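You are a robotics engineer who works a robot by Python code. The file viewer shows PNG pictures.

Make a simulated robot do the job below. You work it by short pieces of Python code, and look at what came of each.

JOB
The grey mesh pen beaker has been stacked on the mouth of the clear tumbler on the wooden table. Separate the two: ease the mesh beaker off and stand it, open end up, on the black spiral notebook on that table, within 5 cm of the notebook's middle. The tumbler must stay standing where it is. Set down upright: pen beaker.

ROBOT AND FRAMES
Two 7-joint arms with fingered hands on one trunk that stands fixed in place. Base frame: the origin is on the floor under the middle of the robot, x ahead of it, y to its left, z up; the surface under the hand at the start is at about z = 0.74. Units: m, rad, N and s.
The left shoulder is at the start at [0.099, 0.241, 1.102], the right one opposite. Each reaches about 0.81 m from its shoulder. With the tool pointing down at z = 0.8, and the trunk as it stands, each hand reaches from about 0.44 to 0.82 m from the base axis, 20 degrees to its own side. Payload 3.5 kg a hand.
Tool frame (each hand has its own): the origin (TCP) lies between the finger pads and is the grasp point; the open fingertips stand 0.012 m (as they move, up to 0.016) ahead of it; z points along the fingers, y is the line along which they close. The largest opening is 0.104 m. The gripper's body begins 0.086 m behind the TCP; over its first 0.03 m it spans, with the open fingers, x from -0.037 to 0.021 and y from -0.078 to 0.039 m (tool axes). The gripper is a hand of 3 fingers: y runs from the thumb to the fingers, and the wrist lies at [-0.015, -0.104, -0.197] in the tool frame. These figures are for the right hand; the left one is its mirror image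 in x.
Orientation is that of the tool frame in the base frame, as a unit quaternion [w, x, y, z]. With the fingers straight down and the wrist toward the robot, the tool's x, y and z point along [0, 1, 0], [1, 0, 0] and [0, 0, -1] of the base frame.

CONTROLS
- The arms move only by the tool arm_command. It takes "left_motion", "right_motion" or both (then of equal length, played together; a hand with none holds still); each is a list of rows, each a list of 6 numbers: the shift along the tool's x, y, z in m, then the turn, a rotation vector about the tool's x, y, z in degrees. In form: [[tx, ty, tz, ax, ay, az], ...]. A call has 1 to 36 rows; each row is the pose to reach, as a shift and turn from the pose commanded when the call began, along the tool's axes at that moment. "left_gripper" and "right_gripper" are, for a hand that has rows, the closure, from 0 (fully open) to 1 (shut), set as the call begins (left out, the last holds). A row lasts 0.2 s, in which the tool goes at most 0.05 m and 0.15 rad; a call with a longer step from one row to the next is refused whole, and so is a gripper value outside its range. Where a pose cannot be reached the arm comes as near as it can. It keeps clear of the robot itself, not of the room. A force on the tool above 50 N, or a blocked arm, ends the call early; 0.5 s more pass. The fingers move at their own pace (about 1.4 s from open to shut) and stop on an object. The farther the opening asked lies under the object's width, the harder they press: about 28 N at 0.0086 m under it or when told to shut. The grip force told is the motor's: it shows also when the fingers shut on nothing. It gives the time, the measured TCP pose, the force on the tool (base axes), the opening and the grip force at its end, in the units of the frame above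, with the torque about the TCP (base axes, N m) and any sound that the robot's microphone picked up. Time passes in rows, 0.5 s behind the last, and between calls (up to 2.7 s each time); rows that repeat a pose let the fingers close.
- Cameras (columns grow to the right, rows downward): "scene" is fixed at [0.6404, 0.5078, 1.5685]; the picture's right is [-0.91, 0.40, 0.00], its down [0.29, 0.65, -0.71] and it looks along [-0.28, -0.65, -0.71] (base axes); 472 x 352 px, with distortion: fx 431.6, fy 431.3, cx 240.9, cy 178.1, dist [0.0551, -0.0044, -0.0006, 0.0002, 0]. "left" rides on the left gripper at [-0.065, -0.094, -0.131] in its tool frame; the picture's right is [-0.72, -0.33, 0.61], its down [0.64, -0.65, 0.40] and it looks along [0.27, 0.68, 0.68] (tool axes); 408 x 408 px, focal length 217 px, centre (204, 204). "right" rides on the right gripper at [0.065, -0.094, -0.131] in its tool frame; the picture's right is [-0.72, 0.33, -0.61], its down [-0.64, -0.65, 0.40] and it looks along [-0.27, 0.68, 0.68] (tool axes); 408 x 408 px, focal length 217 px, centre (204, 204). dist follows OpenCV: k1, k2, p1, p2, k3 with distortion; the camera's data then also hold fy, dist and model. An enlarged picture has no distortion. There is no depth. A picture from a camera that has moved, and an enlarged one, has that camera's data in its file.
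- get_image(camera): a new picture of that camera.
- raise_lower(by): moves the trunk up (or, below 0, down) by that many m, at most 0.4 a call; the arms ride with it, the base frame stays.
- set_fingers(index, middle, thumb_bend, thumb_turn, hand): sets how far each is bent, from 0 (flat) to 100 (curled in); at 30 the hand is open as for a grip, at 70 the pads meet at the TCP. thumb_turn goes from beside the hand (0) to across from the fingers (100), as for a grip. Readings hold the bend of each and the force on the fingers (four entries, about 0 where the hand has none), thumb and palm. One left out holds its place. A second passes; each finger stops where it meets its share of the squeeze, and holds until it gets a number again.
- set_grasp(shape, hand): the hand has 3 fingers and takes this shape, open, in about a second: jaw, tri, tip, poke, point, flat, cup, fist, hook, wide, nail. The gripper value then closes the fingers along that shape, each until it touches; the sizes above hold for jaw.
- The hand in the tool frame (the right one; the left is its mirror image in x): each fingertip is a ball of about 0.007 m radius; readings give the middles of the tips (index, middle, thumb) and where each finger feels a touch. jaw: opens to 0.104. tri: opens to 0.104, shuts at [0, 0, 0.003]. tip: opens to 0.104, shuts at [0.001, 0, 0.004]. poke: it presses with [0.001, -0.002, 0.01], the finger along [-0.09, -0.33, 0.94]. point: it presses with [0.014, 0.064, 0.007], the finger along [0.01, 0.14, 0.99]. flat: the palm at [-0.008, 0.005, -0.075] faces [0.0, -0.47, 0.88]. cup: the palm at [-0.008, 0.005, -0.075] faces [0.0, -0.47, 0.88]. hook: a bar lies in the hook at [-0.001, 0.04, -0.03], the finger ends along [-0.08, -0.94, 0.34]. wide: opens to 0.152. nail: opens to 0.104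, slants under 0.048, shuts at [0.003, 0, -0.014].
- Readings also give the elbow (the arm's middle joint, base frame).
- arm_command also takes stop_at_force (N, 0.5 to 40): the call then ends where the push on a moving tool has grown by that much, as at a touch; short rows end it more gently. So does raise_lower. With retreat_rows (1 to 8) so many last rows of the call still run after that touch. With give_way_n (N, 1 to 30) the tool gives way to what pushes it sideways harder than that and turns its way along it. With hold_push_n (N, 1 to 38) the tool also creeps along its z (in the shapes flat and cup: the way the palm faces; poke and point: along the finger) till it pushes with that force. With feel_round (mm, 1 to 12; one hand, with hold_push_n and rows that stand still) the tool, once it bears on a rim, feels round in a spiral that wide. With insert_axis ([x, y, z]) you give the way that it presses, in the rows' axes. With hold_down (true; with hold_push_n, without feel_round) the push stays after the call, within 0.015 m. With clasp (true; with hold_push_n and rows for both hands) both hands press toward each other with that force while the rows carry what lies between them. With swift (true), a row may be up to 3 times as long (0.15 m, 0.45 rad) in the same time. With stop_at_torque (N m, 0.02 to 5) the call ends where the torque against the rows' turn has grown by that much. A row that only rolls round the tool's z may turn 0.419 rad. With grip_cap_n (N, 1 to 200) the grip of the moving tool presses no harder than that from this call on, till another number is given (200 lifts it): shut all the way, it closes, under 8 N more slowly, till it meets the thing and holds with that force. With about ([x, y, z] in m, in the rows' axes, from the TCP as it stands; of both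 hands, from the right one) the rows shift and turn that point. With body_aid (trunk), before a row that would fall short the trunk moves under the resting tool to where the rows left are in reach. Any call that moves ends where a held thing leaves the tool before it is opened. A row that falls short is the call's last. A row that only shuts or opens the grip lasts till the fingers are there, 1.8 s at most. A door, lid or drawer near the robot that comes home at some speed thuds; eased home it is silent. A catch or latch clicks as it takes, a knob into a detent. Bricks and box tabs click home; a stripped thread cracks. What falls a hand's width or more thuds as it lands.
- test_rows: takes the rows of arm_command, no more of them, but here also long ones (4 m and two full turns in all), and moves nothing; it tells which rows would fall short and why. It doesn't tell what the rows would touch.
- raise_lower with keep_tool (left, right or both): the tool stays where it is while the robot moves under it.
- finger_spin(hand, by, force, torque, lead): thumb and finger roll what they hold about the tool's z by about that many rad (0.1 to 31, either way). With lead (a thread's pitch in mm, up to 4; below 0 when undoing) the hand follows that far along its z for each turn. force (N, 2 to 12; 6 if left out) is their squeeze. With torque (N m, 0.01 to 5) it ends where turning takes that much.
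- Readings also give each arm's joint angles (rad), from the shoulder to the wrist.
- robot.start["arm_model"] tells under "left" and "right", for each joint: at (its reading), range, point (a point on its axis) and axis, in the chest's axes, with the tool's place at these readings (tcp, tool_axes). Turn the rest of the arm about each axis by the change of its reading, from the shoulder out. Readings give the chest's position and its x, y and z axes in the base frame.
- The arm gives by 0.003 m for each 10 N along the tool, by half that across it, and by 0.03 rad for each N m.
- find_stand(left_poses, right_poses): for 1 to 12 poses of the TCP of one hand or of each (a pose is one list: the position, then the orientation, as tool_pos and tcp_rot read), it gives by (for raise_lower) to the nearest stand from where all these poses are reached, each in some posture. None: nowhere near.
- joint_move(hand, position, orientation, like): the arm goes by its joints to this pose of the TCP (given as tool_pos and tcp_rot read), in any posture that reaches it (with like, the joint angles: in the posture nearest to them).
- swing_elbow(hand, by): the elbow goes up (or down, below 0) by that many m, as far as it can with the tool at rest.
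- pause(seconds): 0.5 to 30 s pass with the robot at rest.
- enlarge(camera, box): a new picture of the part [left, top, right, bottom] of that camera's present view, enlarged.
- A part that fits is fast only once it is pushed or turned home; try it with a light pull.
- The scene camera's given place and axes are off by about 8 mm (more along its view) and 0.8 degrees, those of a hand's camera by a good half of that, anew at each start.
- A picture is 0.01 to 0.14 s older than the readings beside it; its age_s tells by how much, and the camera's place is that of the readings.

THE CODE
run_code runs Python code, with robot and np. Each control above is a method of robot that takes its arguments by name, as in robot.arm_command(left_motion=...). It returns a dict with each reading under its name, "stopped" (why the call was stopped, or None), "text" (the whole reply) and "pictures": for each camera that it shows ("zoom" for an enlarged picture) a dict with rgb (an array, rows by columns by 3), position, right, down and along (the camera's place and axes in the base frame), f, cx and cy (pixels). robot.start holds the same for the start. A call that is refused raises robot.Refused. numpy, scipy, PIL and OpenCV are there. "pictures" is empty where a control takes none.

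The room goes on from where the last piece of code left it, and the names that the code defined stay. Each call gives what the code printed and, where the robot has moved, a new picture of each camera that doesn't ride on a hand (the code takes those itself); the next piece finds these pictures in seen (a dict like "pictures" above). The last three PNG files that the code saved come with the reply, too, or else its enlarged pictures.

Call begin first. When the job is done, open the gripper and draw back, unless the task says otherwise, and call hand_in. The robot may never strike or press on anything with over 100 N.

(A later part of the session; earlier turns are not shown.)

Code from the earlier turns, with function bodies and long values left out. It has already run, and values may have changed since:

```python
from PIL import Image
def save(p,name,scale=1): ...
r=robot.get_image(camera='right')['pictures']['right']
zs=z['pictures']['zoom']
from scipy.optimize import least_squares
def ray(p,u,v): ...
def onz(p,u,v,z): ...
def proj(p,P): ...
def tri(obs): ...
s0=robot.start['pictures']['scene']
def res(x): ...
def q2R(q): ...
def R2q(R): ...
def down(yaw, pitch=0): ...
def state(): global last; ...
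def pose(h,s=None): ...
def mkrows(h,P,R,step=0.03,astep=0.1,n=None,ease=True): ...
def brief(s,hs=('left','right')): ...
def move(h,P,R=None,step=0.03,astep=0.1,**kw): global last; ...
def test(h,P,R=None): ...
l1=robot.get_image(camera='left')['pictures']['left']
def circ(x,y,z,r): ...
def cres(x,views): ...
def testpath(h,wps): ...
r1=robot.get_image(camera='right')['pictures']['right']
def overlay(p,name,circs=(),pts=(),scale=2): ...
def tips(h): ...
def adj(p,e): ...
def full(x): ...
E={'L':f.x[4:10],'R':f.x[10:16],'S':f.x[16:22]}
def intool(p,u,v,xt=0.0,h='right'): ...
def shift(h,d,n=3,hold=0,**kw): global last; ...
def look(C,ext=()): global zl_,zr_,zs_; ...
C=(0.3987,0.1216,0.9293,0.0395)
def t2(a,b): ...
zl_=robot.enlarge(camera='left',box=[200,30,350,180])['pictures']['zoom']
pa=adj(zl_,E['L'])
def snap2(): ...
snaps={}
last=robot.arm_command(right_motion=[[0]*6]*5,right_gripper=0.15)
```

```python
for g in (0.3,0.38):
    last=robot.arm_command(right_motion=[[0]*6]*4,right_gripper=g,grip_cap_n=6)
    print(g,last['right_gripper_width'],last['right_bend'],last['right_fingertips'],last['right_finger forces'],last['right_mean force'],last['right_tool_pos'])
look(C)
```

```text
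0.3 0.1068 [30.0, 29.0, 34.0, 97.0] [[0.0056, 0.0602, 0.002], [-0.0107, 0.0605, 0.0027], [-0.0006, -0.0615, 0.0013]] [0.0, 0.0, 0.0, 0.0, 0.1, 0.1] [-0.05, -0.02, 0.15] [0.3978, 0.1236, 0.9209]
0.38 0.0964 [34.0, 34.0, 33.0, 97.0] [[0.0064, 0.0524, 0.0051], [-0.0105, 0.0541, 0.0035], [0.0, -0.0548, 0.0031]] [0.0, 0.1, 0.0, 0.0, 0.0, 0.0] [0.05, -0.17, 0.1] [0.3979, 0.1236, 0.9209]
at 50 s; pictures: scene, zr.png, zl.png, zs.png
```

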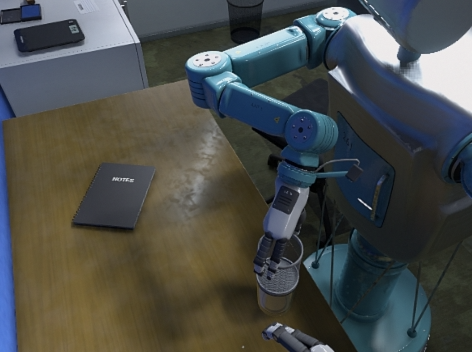

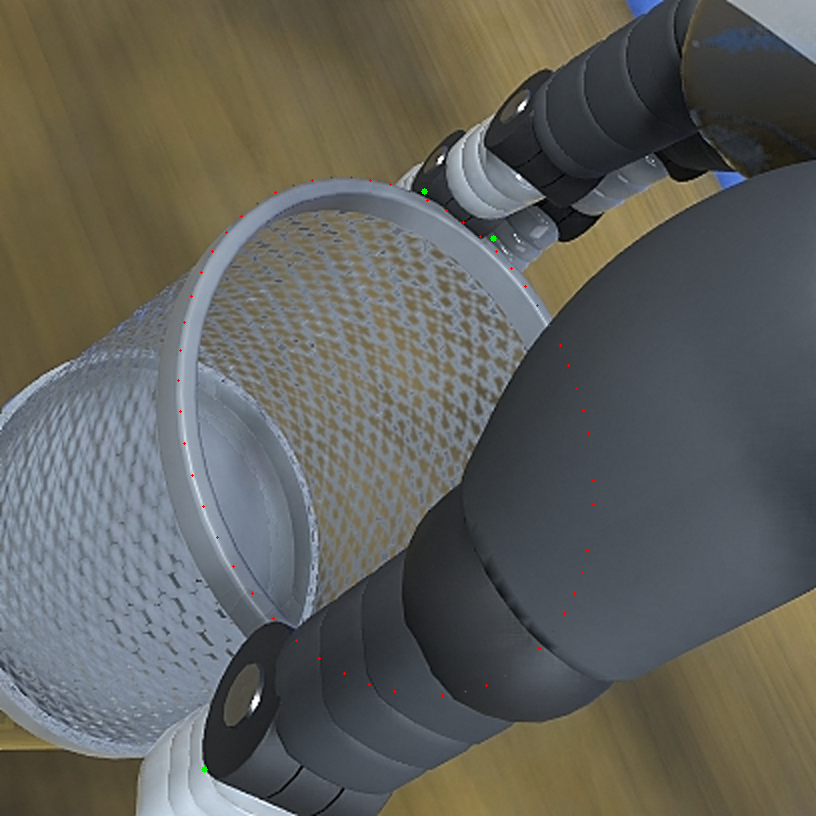

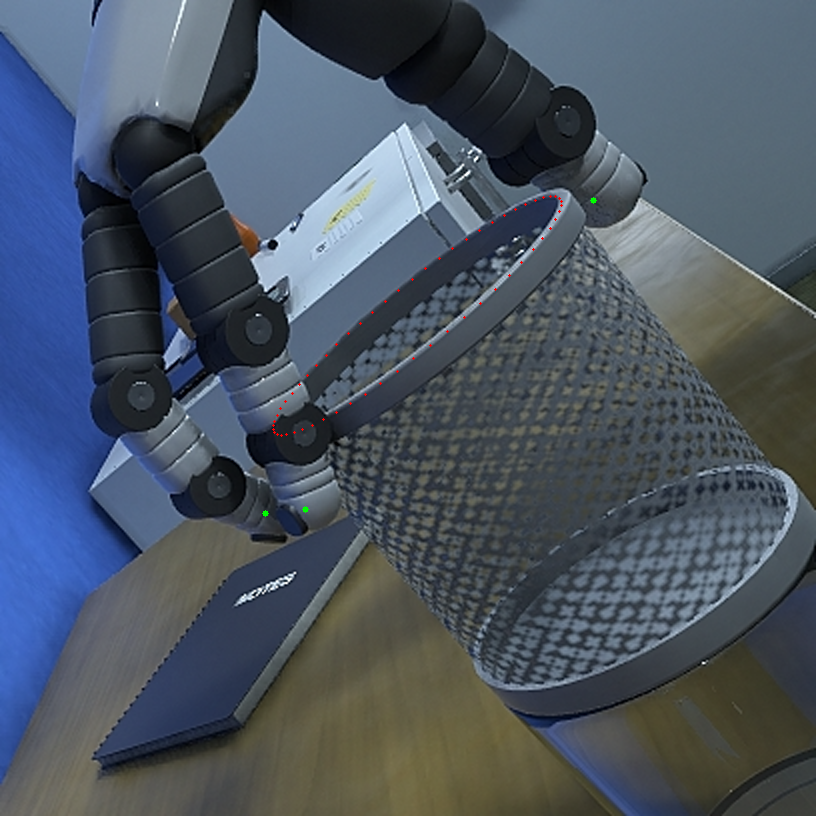

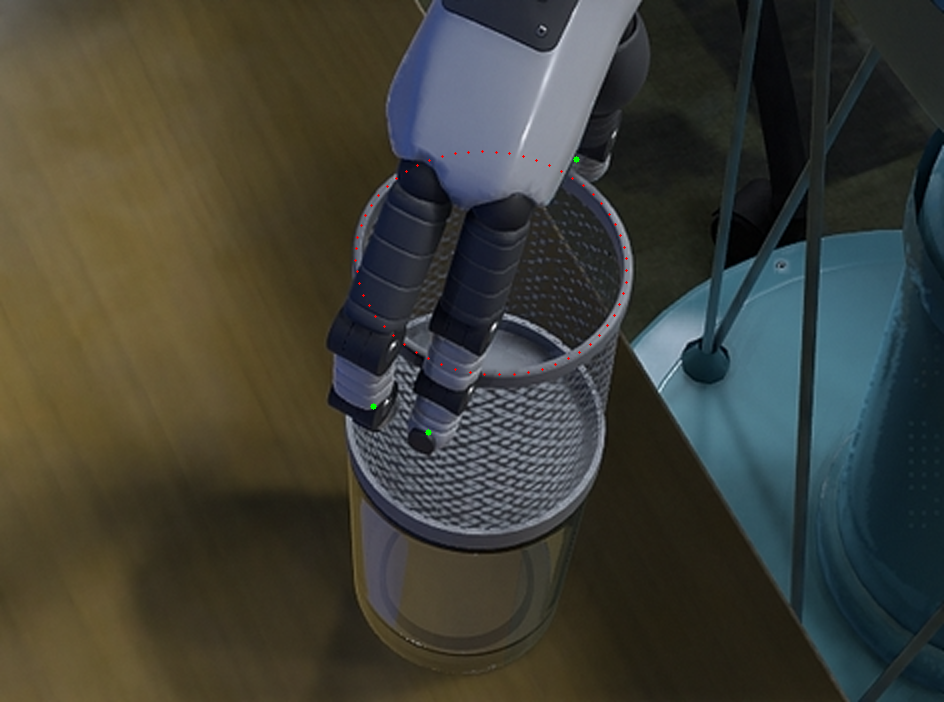

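```python
last=robot.arm_command(right_motion=[[0]*6]*6,right_gripper=0.55,grip_cap_n=6)
print(last['text'])
look(C)
```

```text
time: 52.1
left_tool_pos: [0.4734, 0.3143, 0.9367]
left_tcp_rot: [0.296, 0.943, 0.148, 0.045]
left_force: [0.3, -0.2, 0.0]
left_mean force: [0.08, 0.04, 0.05]
left_moment: [0.0, 0.01, 0.01]
left_gripper_width: 0.1035
left_grip_force: 0.0
left_shape: jaw
left_bend: [30.0, 30.0, 30.0, 97.0]
left_finger forces: [0.0, 0.1, 0.1, 0.1, 0.1, 0.1]
left_fingertips: [[-0.0061, 0.0583, 0.0023], [0.0108, 0.0593, 0.0041], [-0.0002, -0.0593, 0.002]]
left_joint angles: [0.866, 1.442, -0.752, 1.688, 2.712, -1.052, -1.492]
left_elbow: [0.1508, 0.539, 1.0659]
right_tool_pos: [0.3979, 0.1236, 0.9207]
right_tcp_rot: [0.001, 0.461, 0.887, 0.001]
right_force: [-0.4, -0.7, 0.3]
right_mean force: [-0.04, -0.01, 0.2]
right_moment: [0.04, 0.01, -0.02]
right_gripper_width: 0.0744
right_grip_force: 5.5
right_shape: wide
right_bend: [41.0, 41.0, 42.0, 99.0]
right_finger forces: [3.0, 2.3, 0.0, 0.1, 5.5, 0.0]
right_fingertips: [[0.0055, 0.0444, 0.004], [-0.0122, 0.0452, 0.0031], [0.0013, -0.0434, 0.0032]]
right_touch: [[0.0054, 0.0393, 0.0033], [-0.0086, 0.0397, 0.0042], [0.0002, -0.0386, 0.0027]]
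right_joint angles: [1.707, 0.014, -1.452, 1.986, 0.906, -1.553, 1.311]
right_elbow: [0.4003, -0.2163, 1.0796]
right joints allow a turn about the tool's z of: [1.222, -2.618]
trunk travel left (down, up): [-0.2, 0.554]
chest position: [0.0799, 0.0003, 1.1054]
chest axes: [[0.9752, 0.0, -0.2212], [0.0, 1.0, 0.0], [0.2212, 0.0, 0.9752]]
at 52 s; pictures: scene, zr.png, zl.png, zs.png
```

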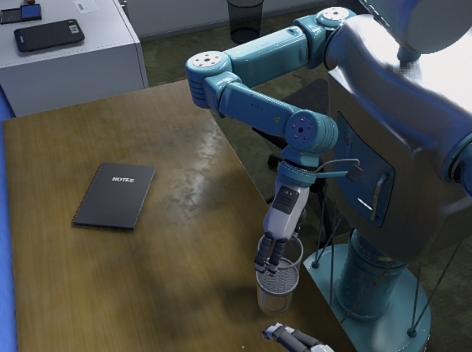

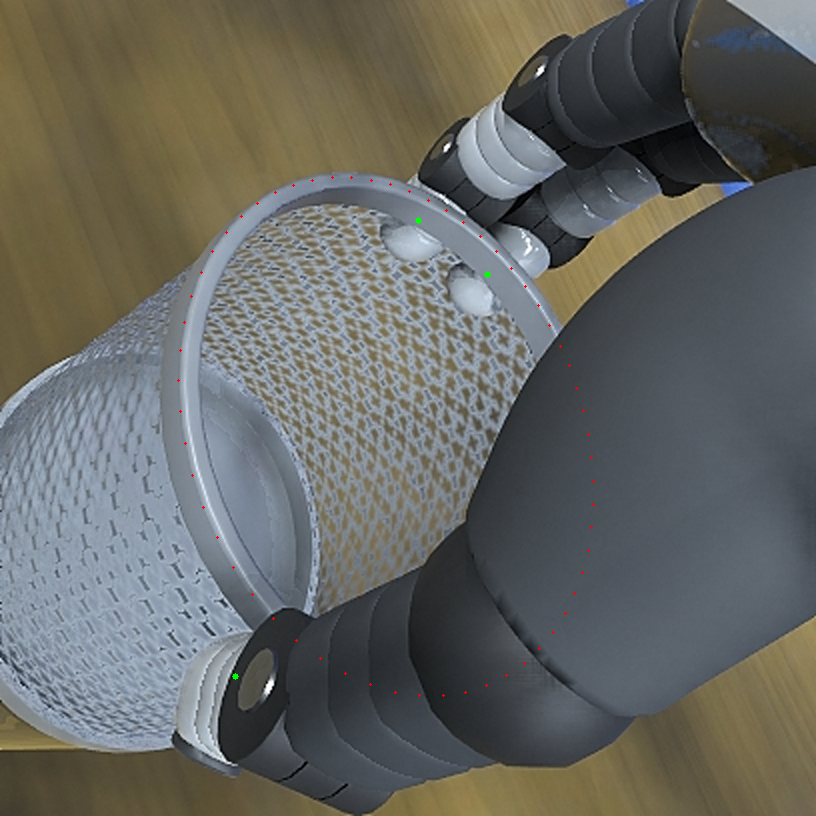

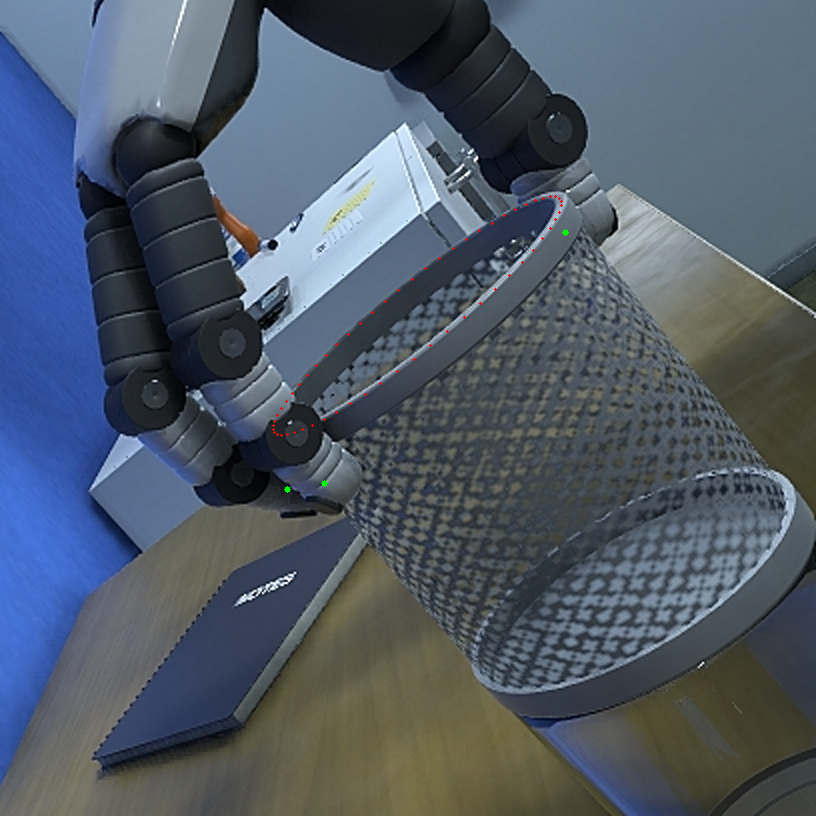

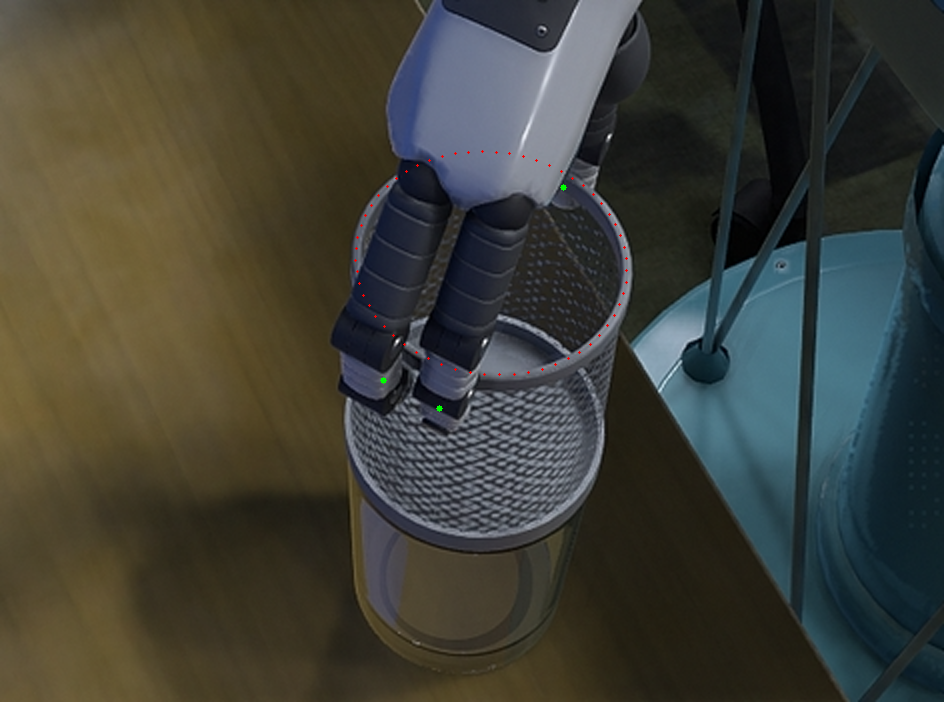

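```python
shift('right',[0,0,0.012],n=8,hold=4)
print(last['right_mean force'],last['right_touch'])
a=robot.enlarge(camera='left',box=[240,90,408,258])['pictures']['zoom']; save(a,'zl.png',2)
b=robot.enlarge(camera='scene',box=[225,210,335,325])['pictures']['zoom']; save(b,'zs.png',2)
```

```text
t 54.6 stopped None
right [0.3986, 0.1222, 0.9336] [0.001, 0.461, 0.887, 0.001] F [-0.5, 0.0, -1.2] M [0.01, 0.0, 0.0] w 0.0744 g 5.5 q [1.74, 0.01, -1.433, 1.981, 0.944, -1.559, 1.309] el [0.4003, -0.2132, 1.0872]
[3.0, 2.2, 0.0, 0.0, 5.3, 0.0]
[-0.15, -0.22, -1.34] [[0.0046, 0.0386, 0.0038], [-0.0096, 0.0407, 0.0046], [0.0019, -0.0379, 0.0034]]
at 55 s; pictures: scene, zl.png, zs.png
```

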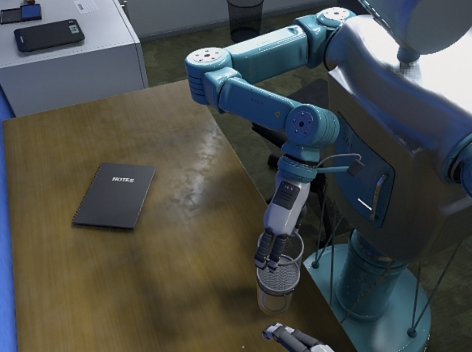

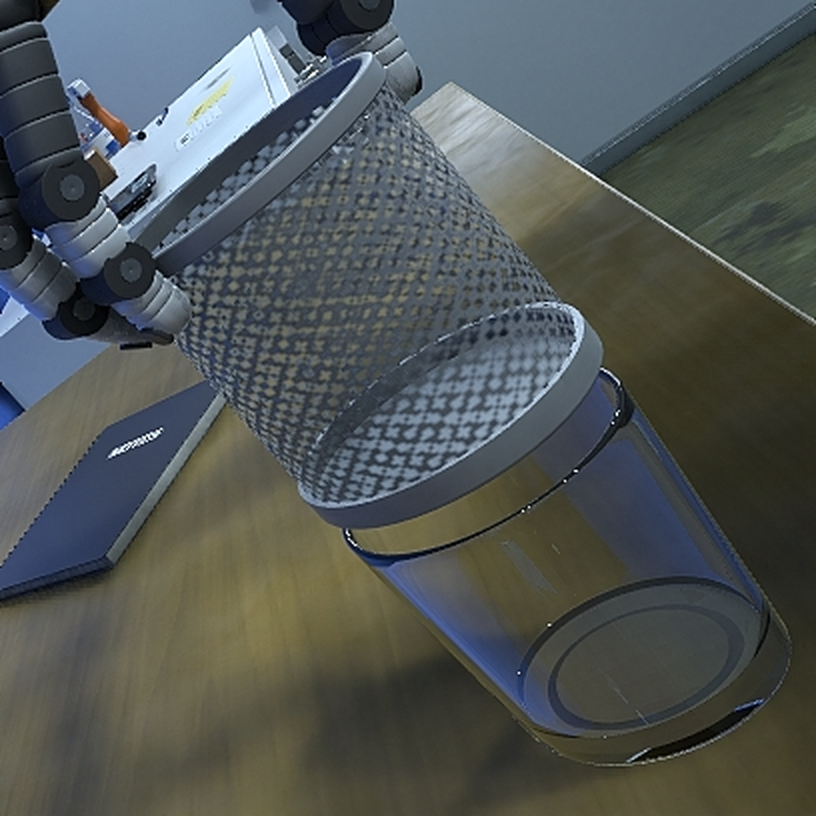

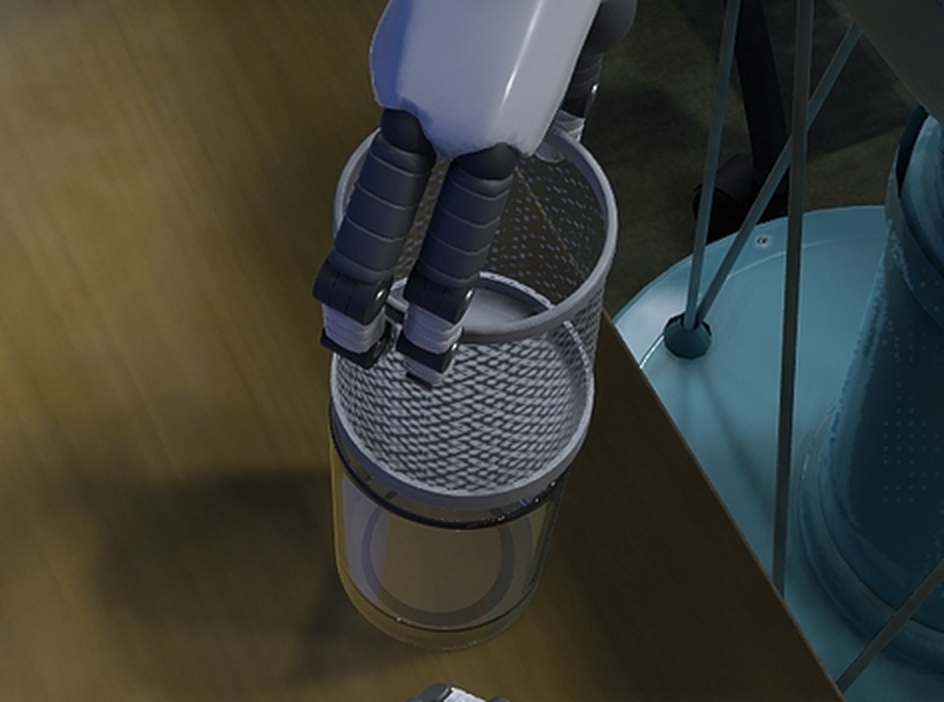

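```python
shift('right',[0,0,0.04],n=6,hold=1)
testpath('right',[([0.631,-0.301,0.95],down(10)),([0.631,-0.301,0.83],down(10))])
move('right',[0.631,-0.301,0.95],down(10),step=0.02)
print(last['right_finger forces'],last.get('right_touch'))
state(); brief(last,('right',))
r4=robot.get_image(camera='right')['pictures']['right']; save(r4,'r.png',2)
a=robot.enlarge(camera='scene',box=[40,90,200,250])['pictures']['zoom']; save(a,'zs.png',2)
```

```text
t 56.3 stopped None
right [0.3983, 0.1229, 0.9727] [0.001, 0.461, 0.887, 0.001] F [0.8, -0.5, -2.0] M [0.0, 0.0, 0.0] w 0.0744 g 5.5 q [1.803, -0.003, -1.342, 1.957, 1.033, -1.611, 1.278] el [0.4042, -0.2109, 1.1121]
[3.0, 2.3, 0.1, 0.1, 5.4, 0.0]
every row is in reach
right fingertips at the last pose, as now bent (base frame): [[0.674, -0.288, 0.826], [0.678, -0.304, 0.826], [0.588, -0.308, 0.827]]
t 63.4 stopped None
right [0.6309, -0.3002, 0.9506] [-0.001, 0.641, 0.767, 0.001] F [-0.2, -0.1, -0.9] M [0.0, 0.01, -0.03] w 0.0749 g 5.6 q [1.646, 0.953, -1.206, 1.611, 1.211, -1.234, 0.468] el [0.2979, -0.4679, 1.0809]
[2.9, 2.2, 0.0, 0.1, 4.8, 0.0] [[0.0048, 0.0393, 0.004], [-0.0093, 0.0397, 0.004], [0.0016, -0.0386, 0.0035]]
t 63.9 stopped None
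right [0.6309, -0.3002, 0.9503] [0.0, 0.641, 0.767, 0.0] F [0.2, -0.3, 0.2] M [-0.01, 0.01, 0.03] w 0.0749 g 6.1 q [1.646, 0.953, -1.206, 1.611, 1.211, -1.232, 0.468] el [0.2979, -0.4679, 1.0809]
at 64 s; pictures: scene, r.png, zs.png
```

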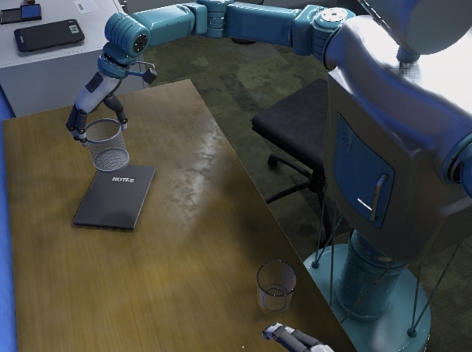

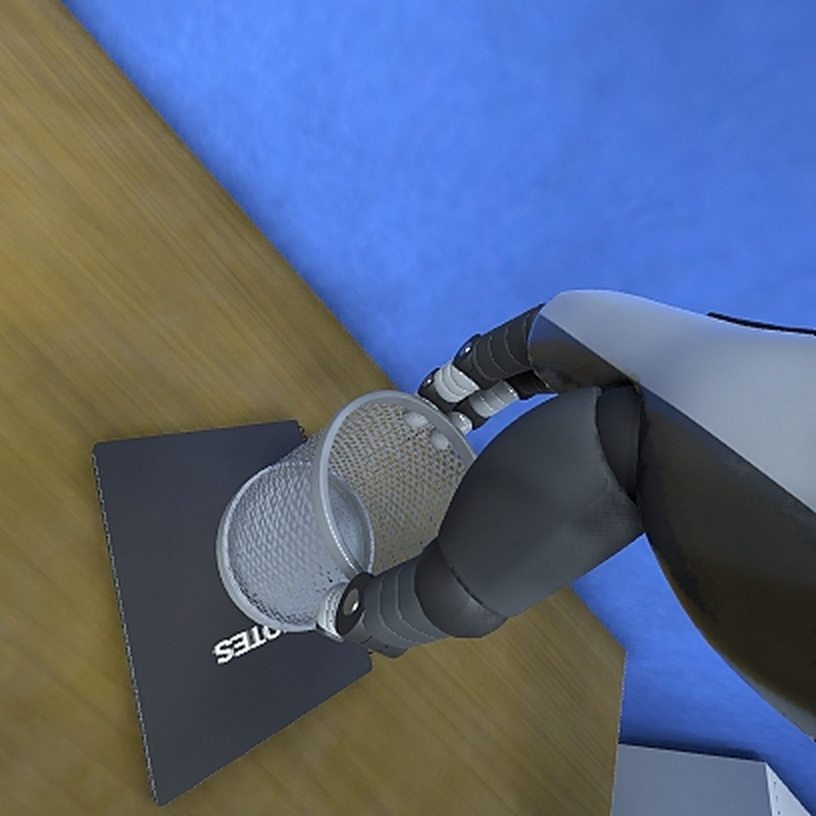

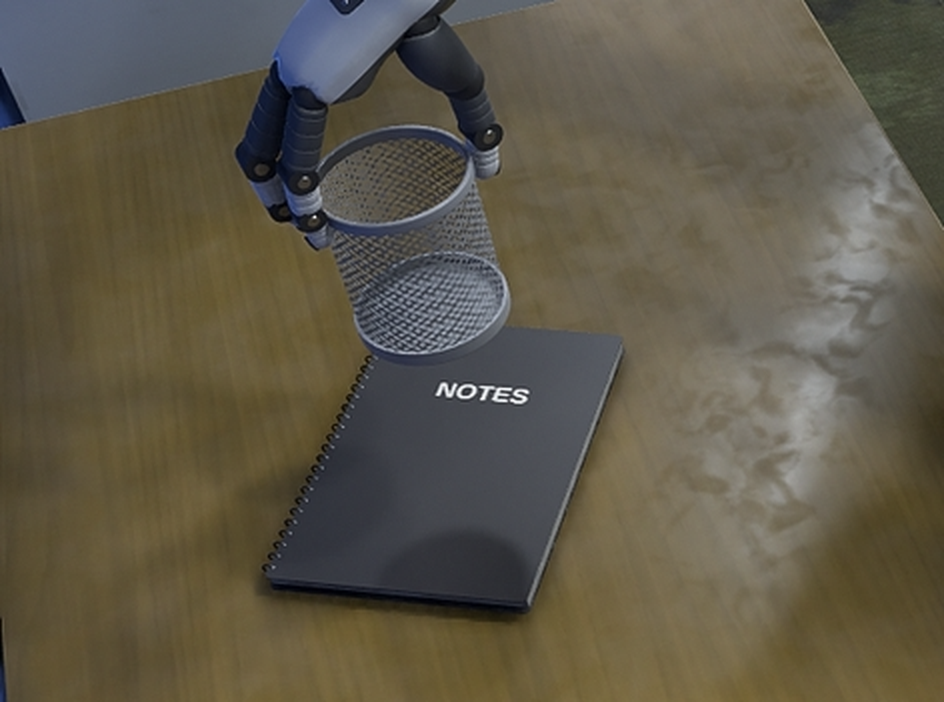

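```python
ra,r1a,r4a=[adj(p,E['R']) for p in (r,r1,r4)]; sa=adj(s0,E['S']); l1a=adj(l1,E['L'])
obs=[[(sa,205,325),(ra,362,468),(r1a,489,679),(l1a,468,152)],
     [(sa,311,333),(ra,252,520),(r1a,383,733),(r4a,161,804),(l1a,531,137)],
     [(sa,267,457),(ra,168,336),(r1a,344,507),(r4a,95,444),(l1a,479,243)],
     [(sa,146,447),(ra,290,321),(r4a,298,420),(l1a,418,243)]]
NB=[]
for ob in obs:
    P,e=tri([(p,u/2,v/2) for p,u,v in ob]); NB.append(P); print(P.round(4),np.round(e,4))
NB=np.array(NB); NC=NB.mean(0); print(NC)
shift('right',np.array([NC[0],NC[1],0.868])-pose('right')[0],n=8,hold=2,stop_at_force=2.5)
state(); print(last['right_mean force'])
a=robot.enlarge(camera='scene',box=[50,110,180,240])['pictures']['zoom']; save(a,'zs.png',2)
a=robot.enlarge(camera='right',box=[70,170,270,370])['pictures']['zoom']; save(a,'zr.png',2)
```

```text
[ 0.6455 -0.4281  0.7565] [0.0041 0.0008 0.0007 0.0035]
[ 0.5219 -0.3561  0.7548] [0.0058 0.0014 0.0015 0.0041 0.0033]
[ 0.626  -0.1783  0.7493] [0.0036 0.0014 0.0014 0.0036 0.0036]
[ 0.7522 -0.2518  0.7536] [0.0012 0.0003 0.003  0.0019]
[ 0.63641953 -0.30356265  0.75353564]
t 67.8 stopped None
right [0.6364, -0.3057, 0.8677] [0.0, 0.641, 0.767, 0.0] F [0.5, -0.2, -1.5] M [0.0, -0.02, -0.02] w 0.0749 g 5.8 q [1.496, 0.955, -1.265, 1.576, 1.121, -1.044, 0.48] el [0.2893, -0.4722, 1.0539]
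[2.9, 2.2, 0.1, 0.1, 4.9, 0.0]
[-0.07, 0.02, -0.87]
at 68 s; pictures: scene, zs.png, zr.png
```

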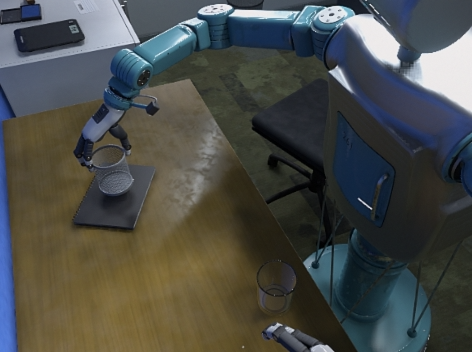

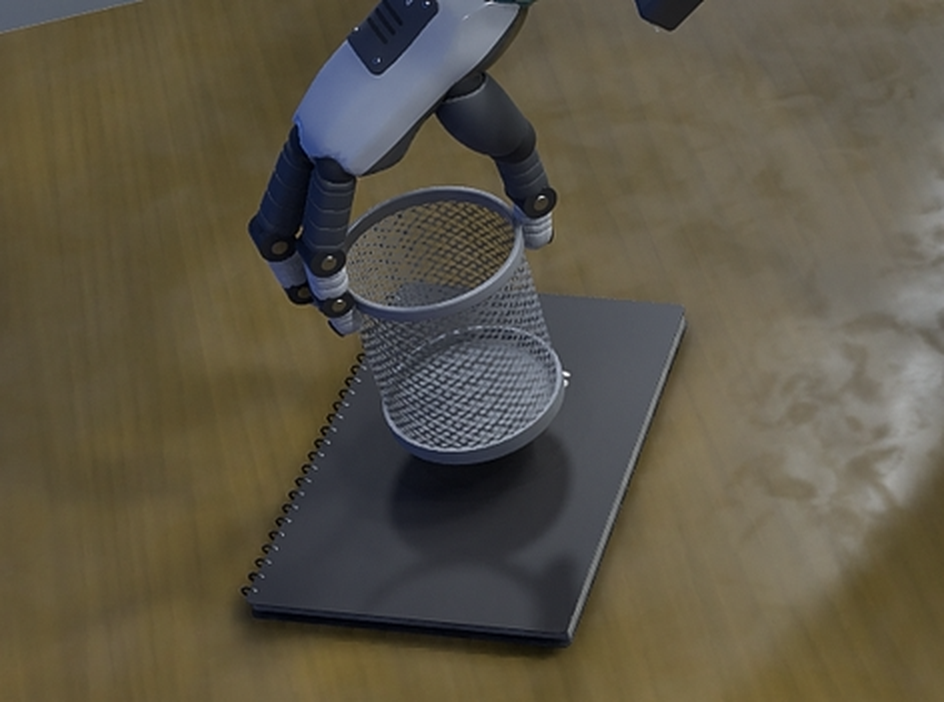

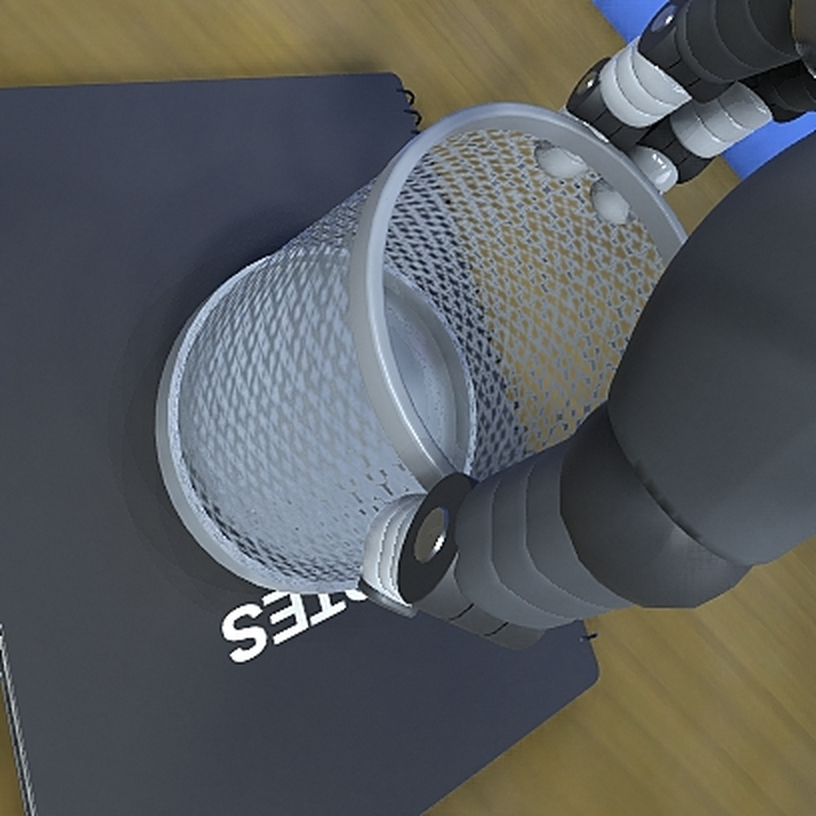

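```python
shift('right',[0,0.002,-0.036],n=30,stop_at_force=2.0)
last=robot.pause(seconds=1.5); brief(last,('right',)); print(last['right_mean force'],last['right_finger forces'],last.get('right_touch'))
a=robot.enlarge(camera='scene',box=[50,110,180,240])['pictures']['zoom']; save(a,'zs.png',2)
a=robot.enlarge(camera='right',box=[70,170,270,370])['pictures']['zoom']; save(a,'zr.png',2)
```

```text
t 73.5 stopped stopped in row 24 (right hand): the force on the tool changed by as much as was asked; the commanded pose now lies on the row's line, as far along as the tool got
right [0.6375, -0.3038, 0.8414] [0.0, 0.641, 0.767, 0.001] F [-0.5, 0.0, 0.9] M [0.0, -0.05, -0.03] w 0.0756 g 6.1 q [1.445, 0.941, -1.274, 1.56, 1.08, -0.993, 0.494] el [0.2864, -0.467, 1.0396]
[3.2, 2.6, 0.0, 0.1, 5.4, 0.0]
t 75.0 stopped None
right [0.6376, -0.3038, 0.8414] [0.0, 0.641, 0.767, 0.001] F [0.3, -0.2, 0.5] M [-0.02, -0.05, 0.0] w 0.0756 g 6.1 q [1.445, 0.941, -1.274, 1.559, 1.08, -0.993, 0.494] el [0.2864, -0.467, 1.0396]
[-0.15, 0.16, 0.28] [3.1, 2.6, 0.0, 0.0, 5.5, 0.0] [[0.0049, 0.0383, 0.0041], [-0.0087, 0.0406, 0.0041], [0.0006, -0.037, 0.0033]]
at 75 s; pictures: scene, zs.png, zr.png
```

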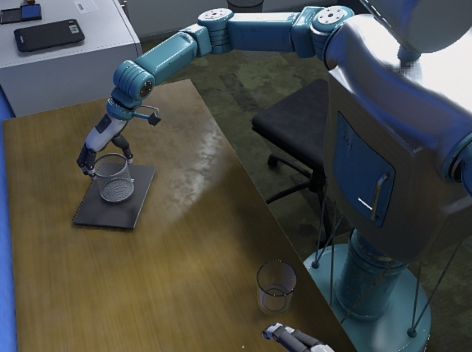

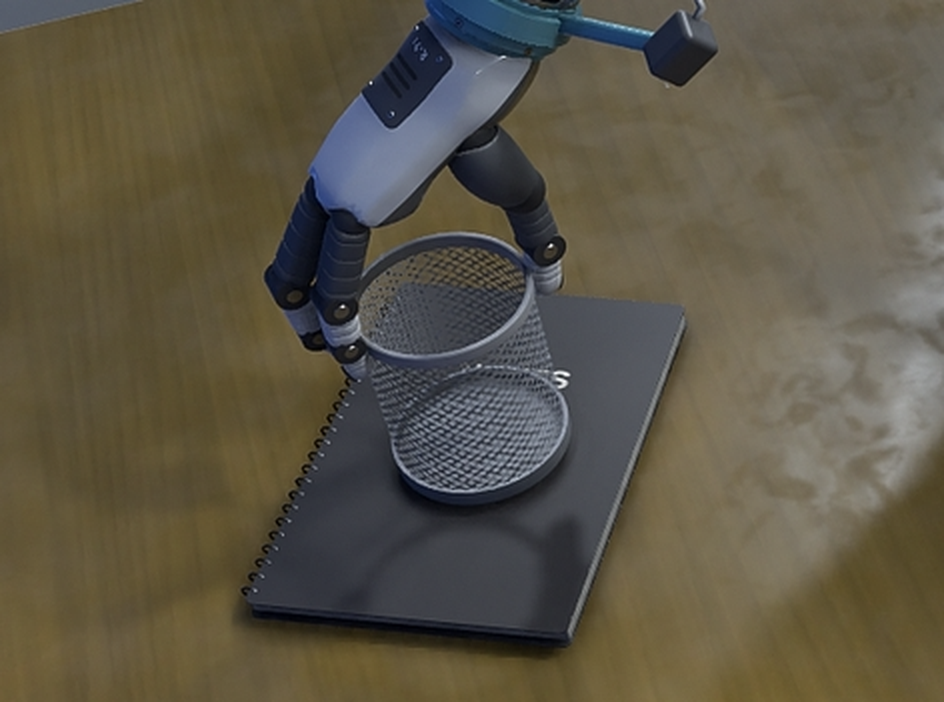

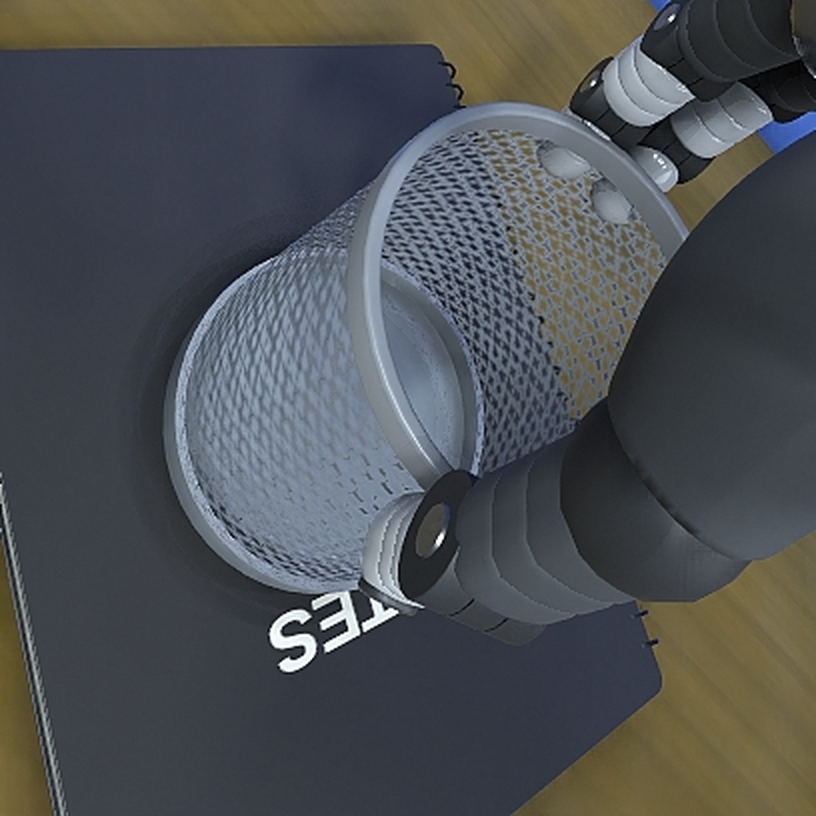

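```python
for g in (0.44,0.3,0.12):
    last=robot.arm_command(right_motion=[[0]*6]*4,right_gripper=g)
    print(g,last['right_gripper_width'],last['right_finger forces'],last['right_mean force'],last['stopped'], [l for l in last['text'].split('\n') if 'sound' in l or 'hear' in l])
a=robot.enlarge(camera='right',box=[70,170,270,370])['pictures']['zoom']; save(a,'zr.png',2)
if last['right_gripper_width']>0.12 and max(last['right_finger forces'])<0.4:
    shift('right',[0,0,0.05],n=10,stop_at_force=3)
    shift('right',[0,0,0.07],n=5)
a=robot.enlarge(camera='scene',box=[50,110,180,240])['pictures']['zoom']; save(a,'zs.png',2)
```

```text
0.44 0.0856 [0.0, 0.0, 0.1, 0.0, 0.1, 0.0] [-0.01, 0.01, 0.23] None []
0.3 0.1072 [0.0, 0.0, 0.0, 0.0, 0.1, 0.0] [0.05, 0.22, -0.08] None []
0.12 0.1332 [0.0, 0.1, 0.0, 0.0, 0.0, 0.0] [0.05, 0.02, 0.04] None []
t 81.9 stopped None
right [0.6379, -0.3029, 0.8915] [0.0, 0.641, 0.767, 0.0] F [0.0, -0.2, 0.1] M [-0.01, 0.03, -0.02] w 0.1332 g 0.1 q [1.525, 0.946, -1.227, 1.58, 1.141, -1.107, 0.466] el [0.2971, -0.4674, 1.0596]
[0.0, 0.0, 0.1, 0.0, 0.1, 0.0]
t 83.2 stopped None
right [0.6351, -0.3043, 0.9622] [0.0, 0.641, 0.767, 0.0] F [-0.5, 0.1, -0.3] M [0.02, 0.0, 0.03] w 0.1332 g 0.0 q [1.642, 0.93, -1.164, 1.564, 1.215, -1.262, 0.426] el [0.3011, -0.4675, 1.0854]
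[0.0, 0.1, 0.0, 0.0, 0.0, 0.1]
at 83 s; pictures: scene, zr.png, zs.png
```

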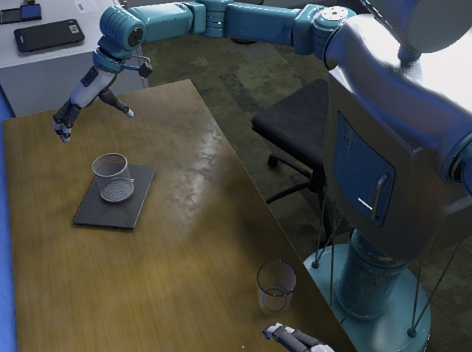

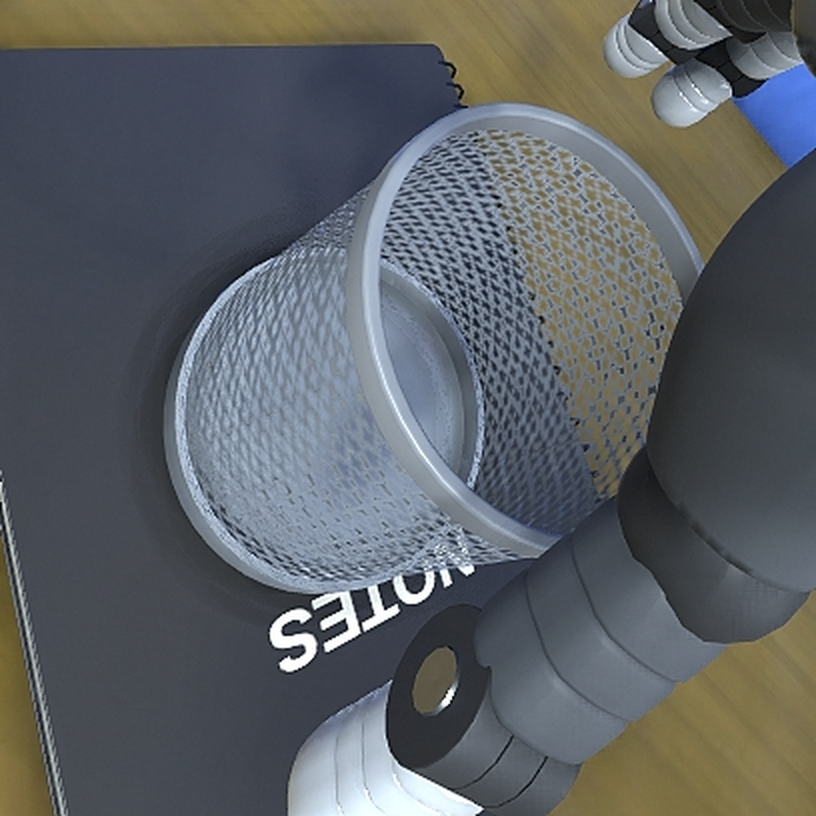

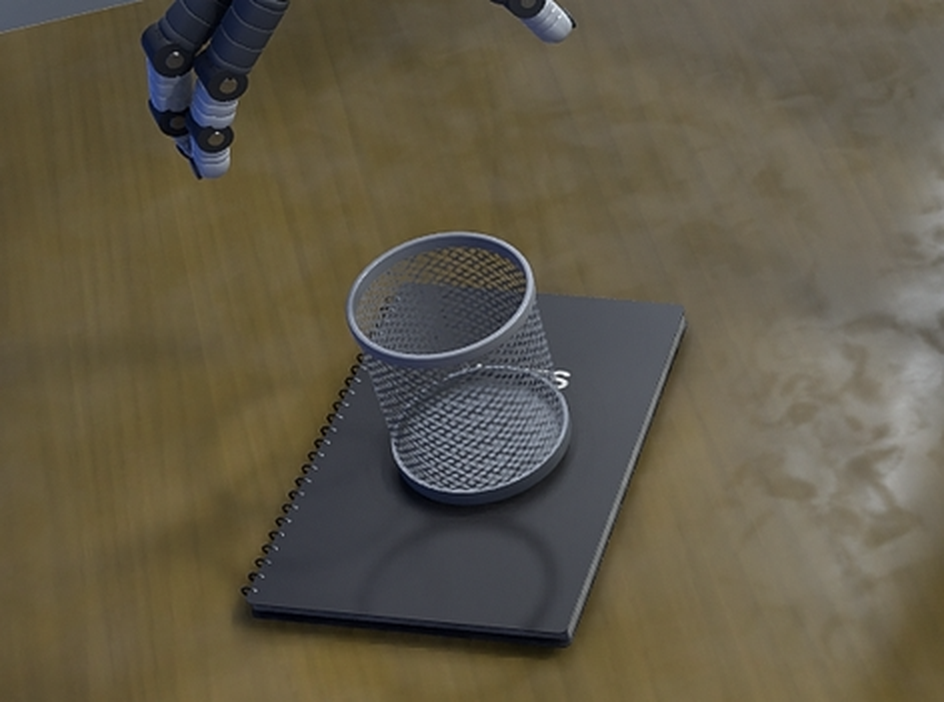

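```python
zfin=a
cn=np.mean([onz(zfin,u/2,v/2,0.753) for u,v in ((393,283),(685,305),(569,636),(250,602))],0)
P=np.array([onz(zfin,u/2,v/2,0.761) for u,v in ((392,445),(420,482),(470,493),(530,474),(566,425),(550,380),(490,366))])
g=least_squares(lambda x:np.hypot(P[:,0]-x[0],P[:,1]-x[1])-x[2],[0.63,-0.3,0.04]).x
print('notebook',cn,'beaker',g,'offset',np.hypot(*(g[:2]-cn[:2])))
move('right',[0.48,-0.35,1.04],down(0),right_gripper=0.0)
move('left',[0.47,0.35,1.05],down(-55))
last=robot.pause(seconds=2)
z=robot.enlarge(camera='scene',box=[245,225,315,320])['pictures']['zoom']
Image.fromarray(np.hstack([zs['rgb'],z['rgb']]).astype(np.uint8)).resize((1888,702),Image.LANCZOS).save('cmp.png')
save(robot.get_image(camera='right')['pictures']['right'],'r.png',2)
save(robot.get_image(camera='left')['pictures']['left'],'l.png',2)
```

```text
notebook [ 0.62598528 -0.31582313  0.753     ] beaker [ 0.62225824 -0.31892951  0.04137813] offset 0.004851845238932927
t 85.2 stopped None
right [0.4827, -0.3473, 1.0401] [0.0, 0.707, 0.707, 0.001] F [0.6, 0.3, -0.1] M [-0.01, 0.03, -0.02] w 0.1519 g 0.2 q [1.759, 1.351, -1.031, 2.124, 1.386, -1.532, 0.738] el [0.1916, -0.5276, 1.1151]
t 87.7 stopped None
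left [0.4702, 0.3513, 1.0514] [0.0, 0.953, 0.302, 0.0] F [-0.2, -0.7, -0.2] M [0.04, -0.01, 0.02] w 0.1035 g 0.0 q [1.457, 1.265, -0.642, 1.778, 1.878, -1.597, -0.393] el [0.2065, 0.5213, 1.085]
at 90 s; pictures: scene, cmp.png, r.png, l.png
```

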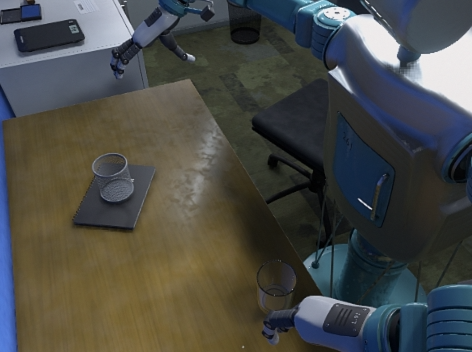

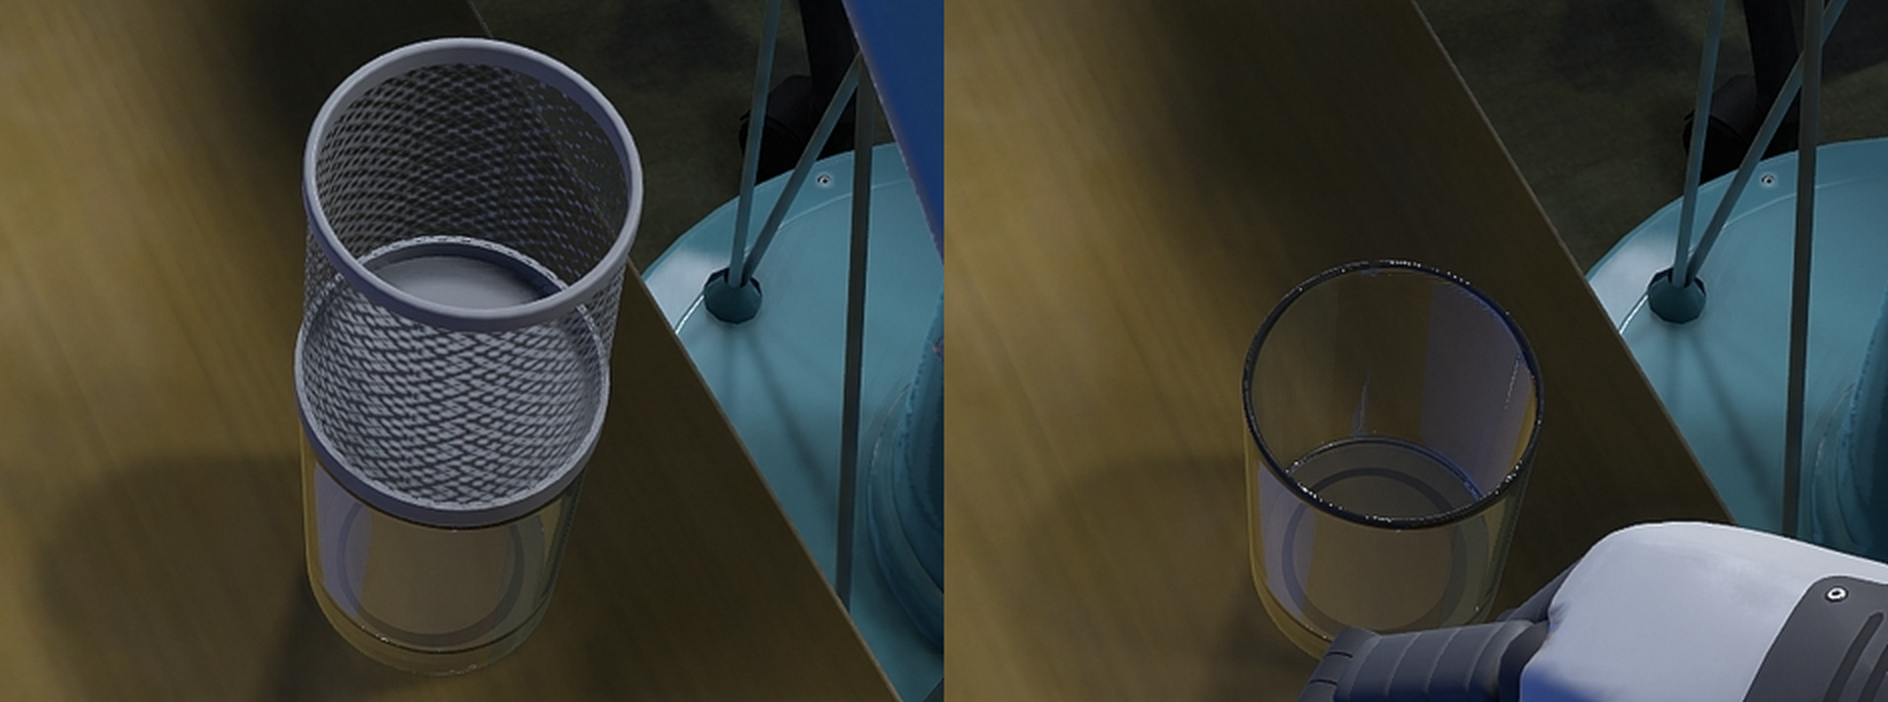

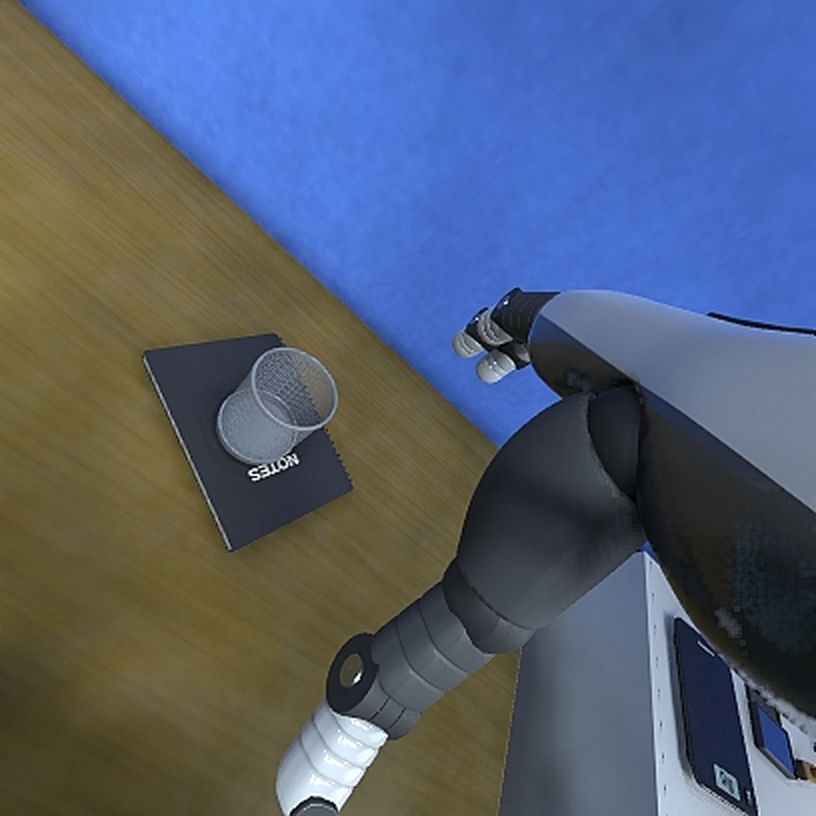

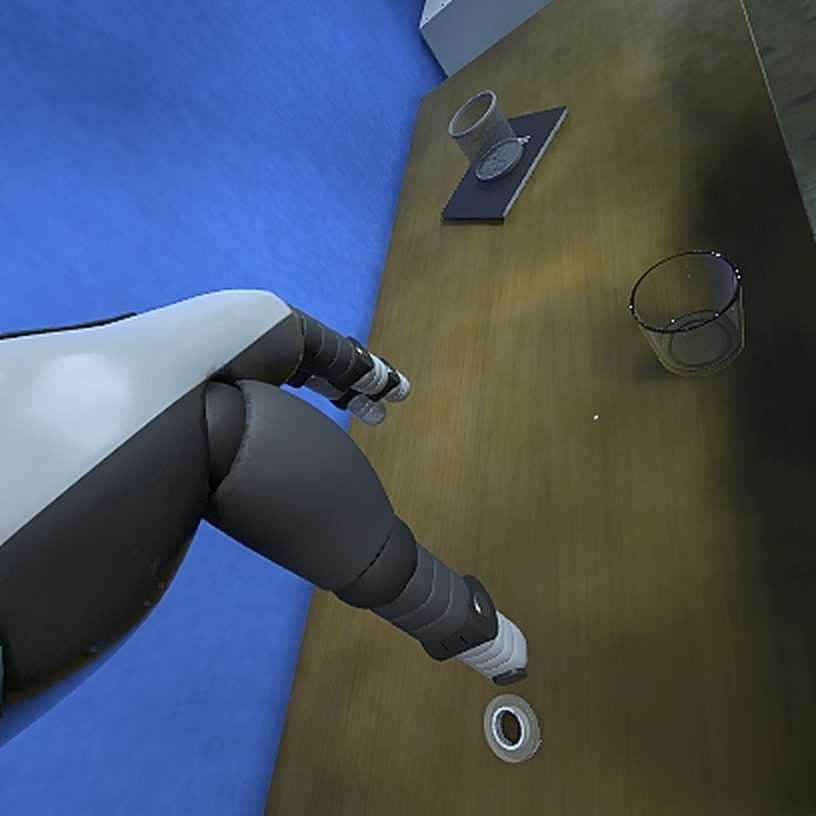

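Request:
hand_in()

```text
Handed in.
```

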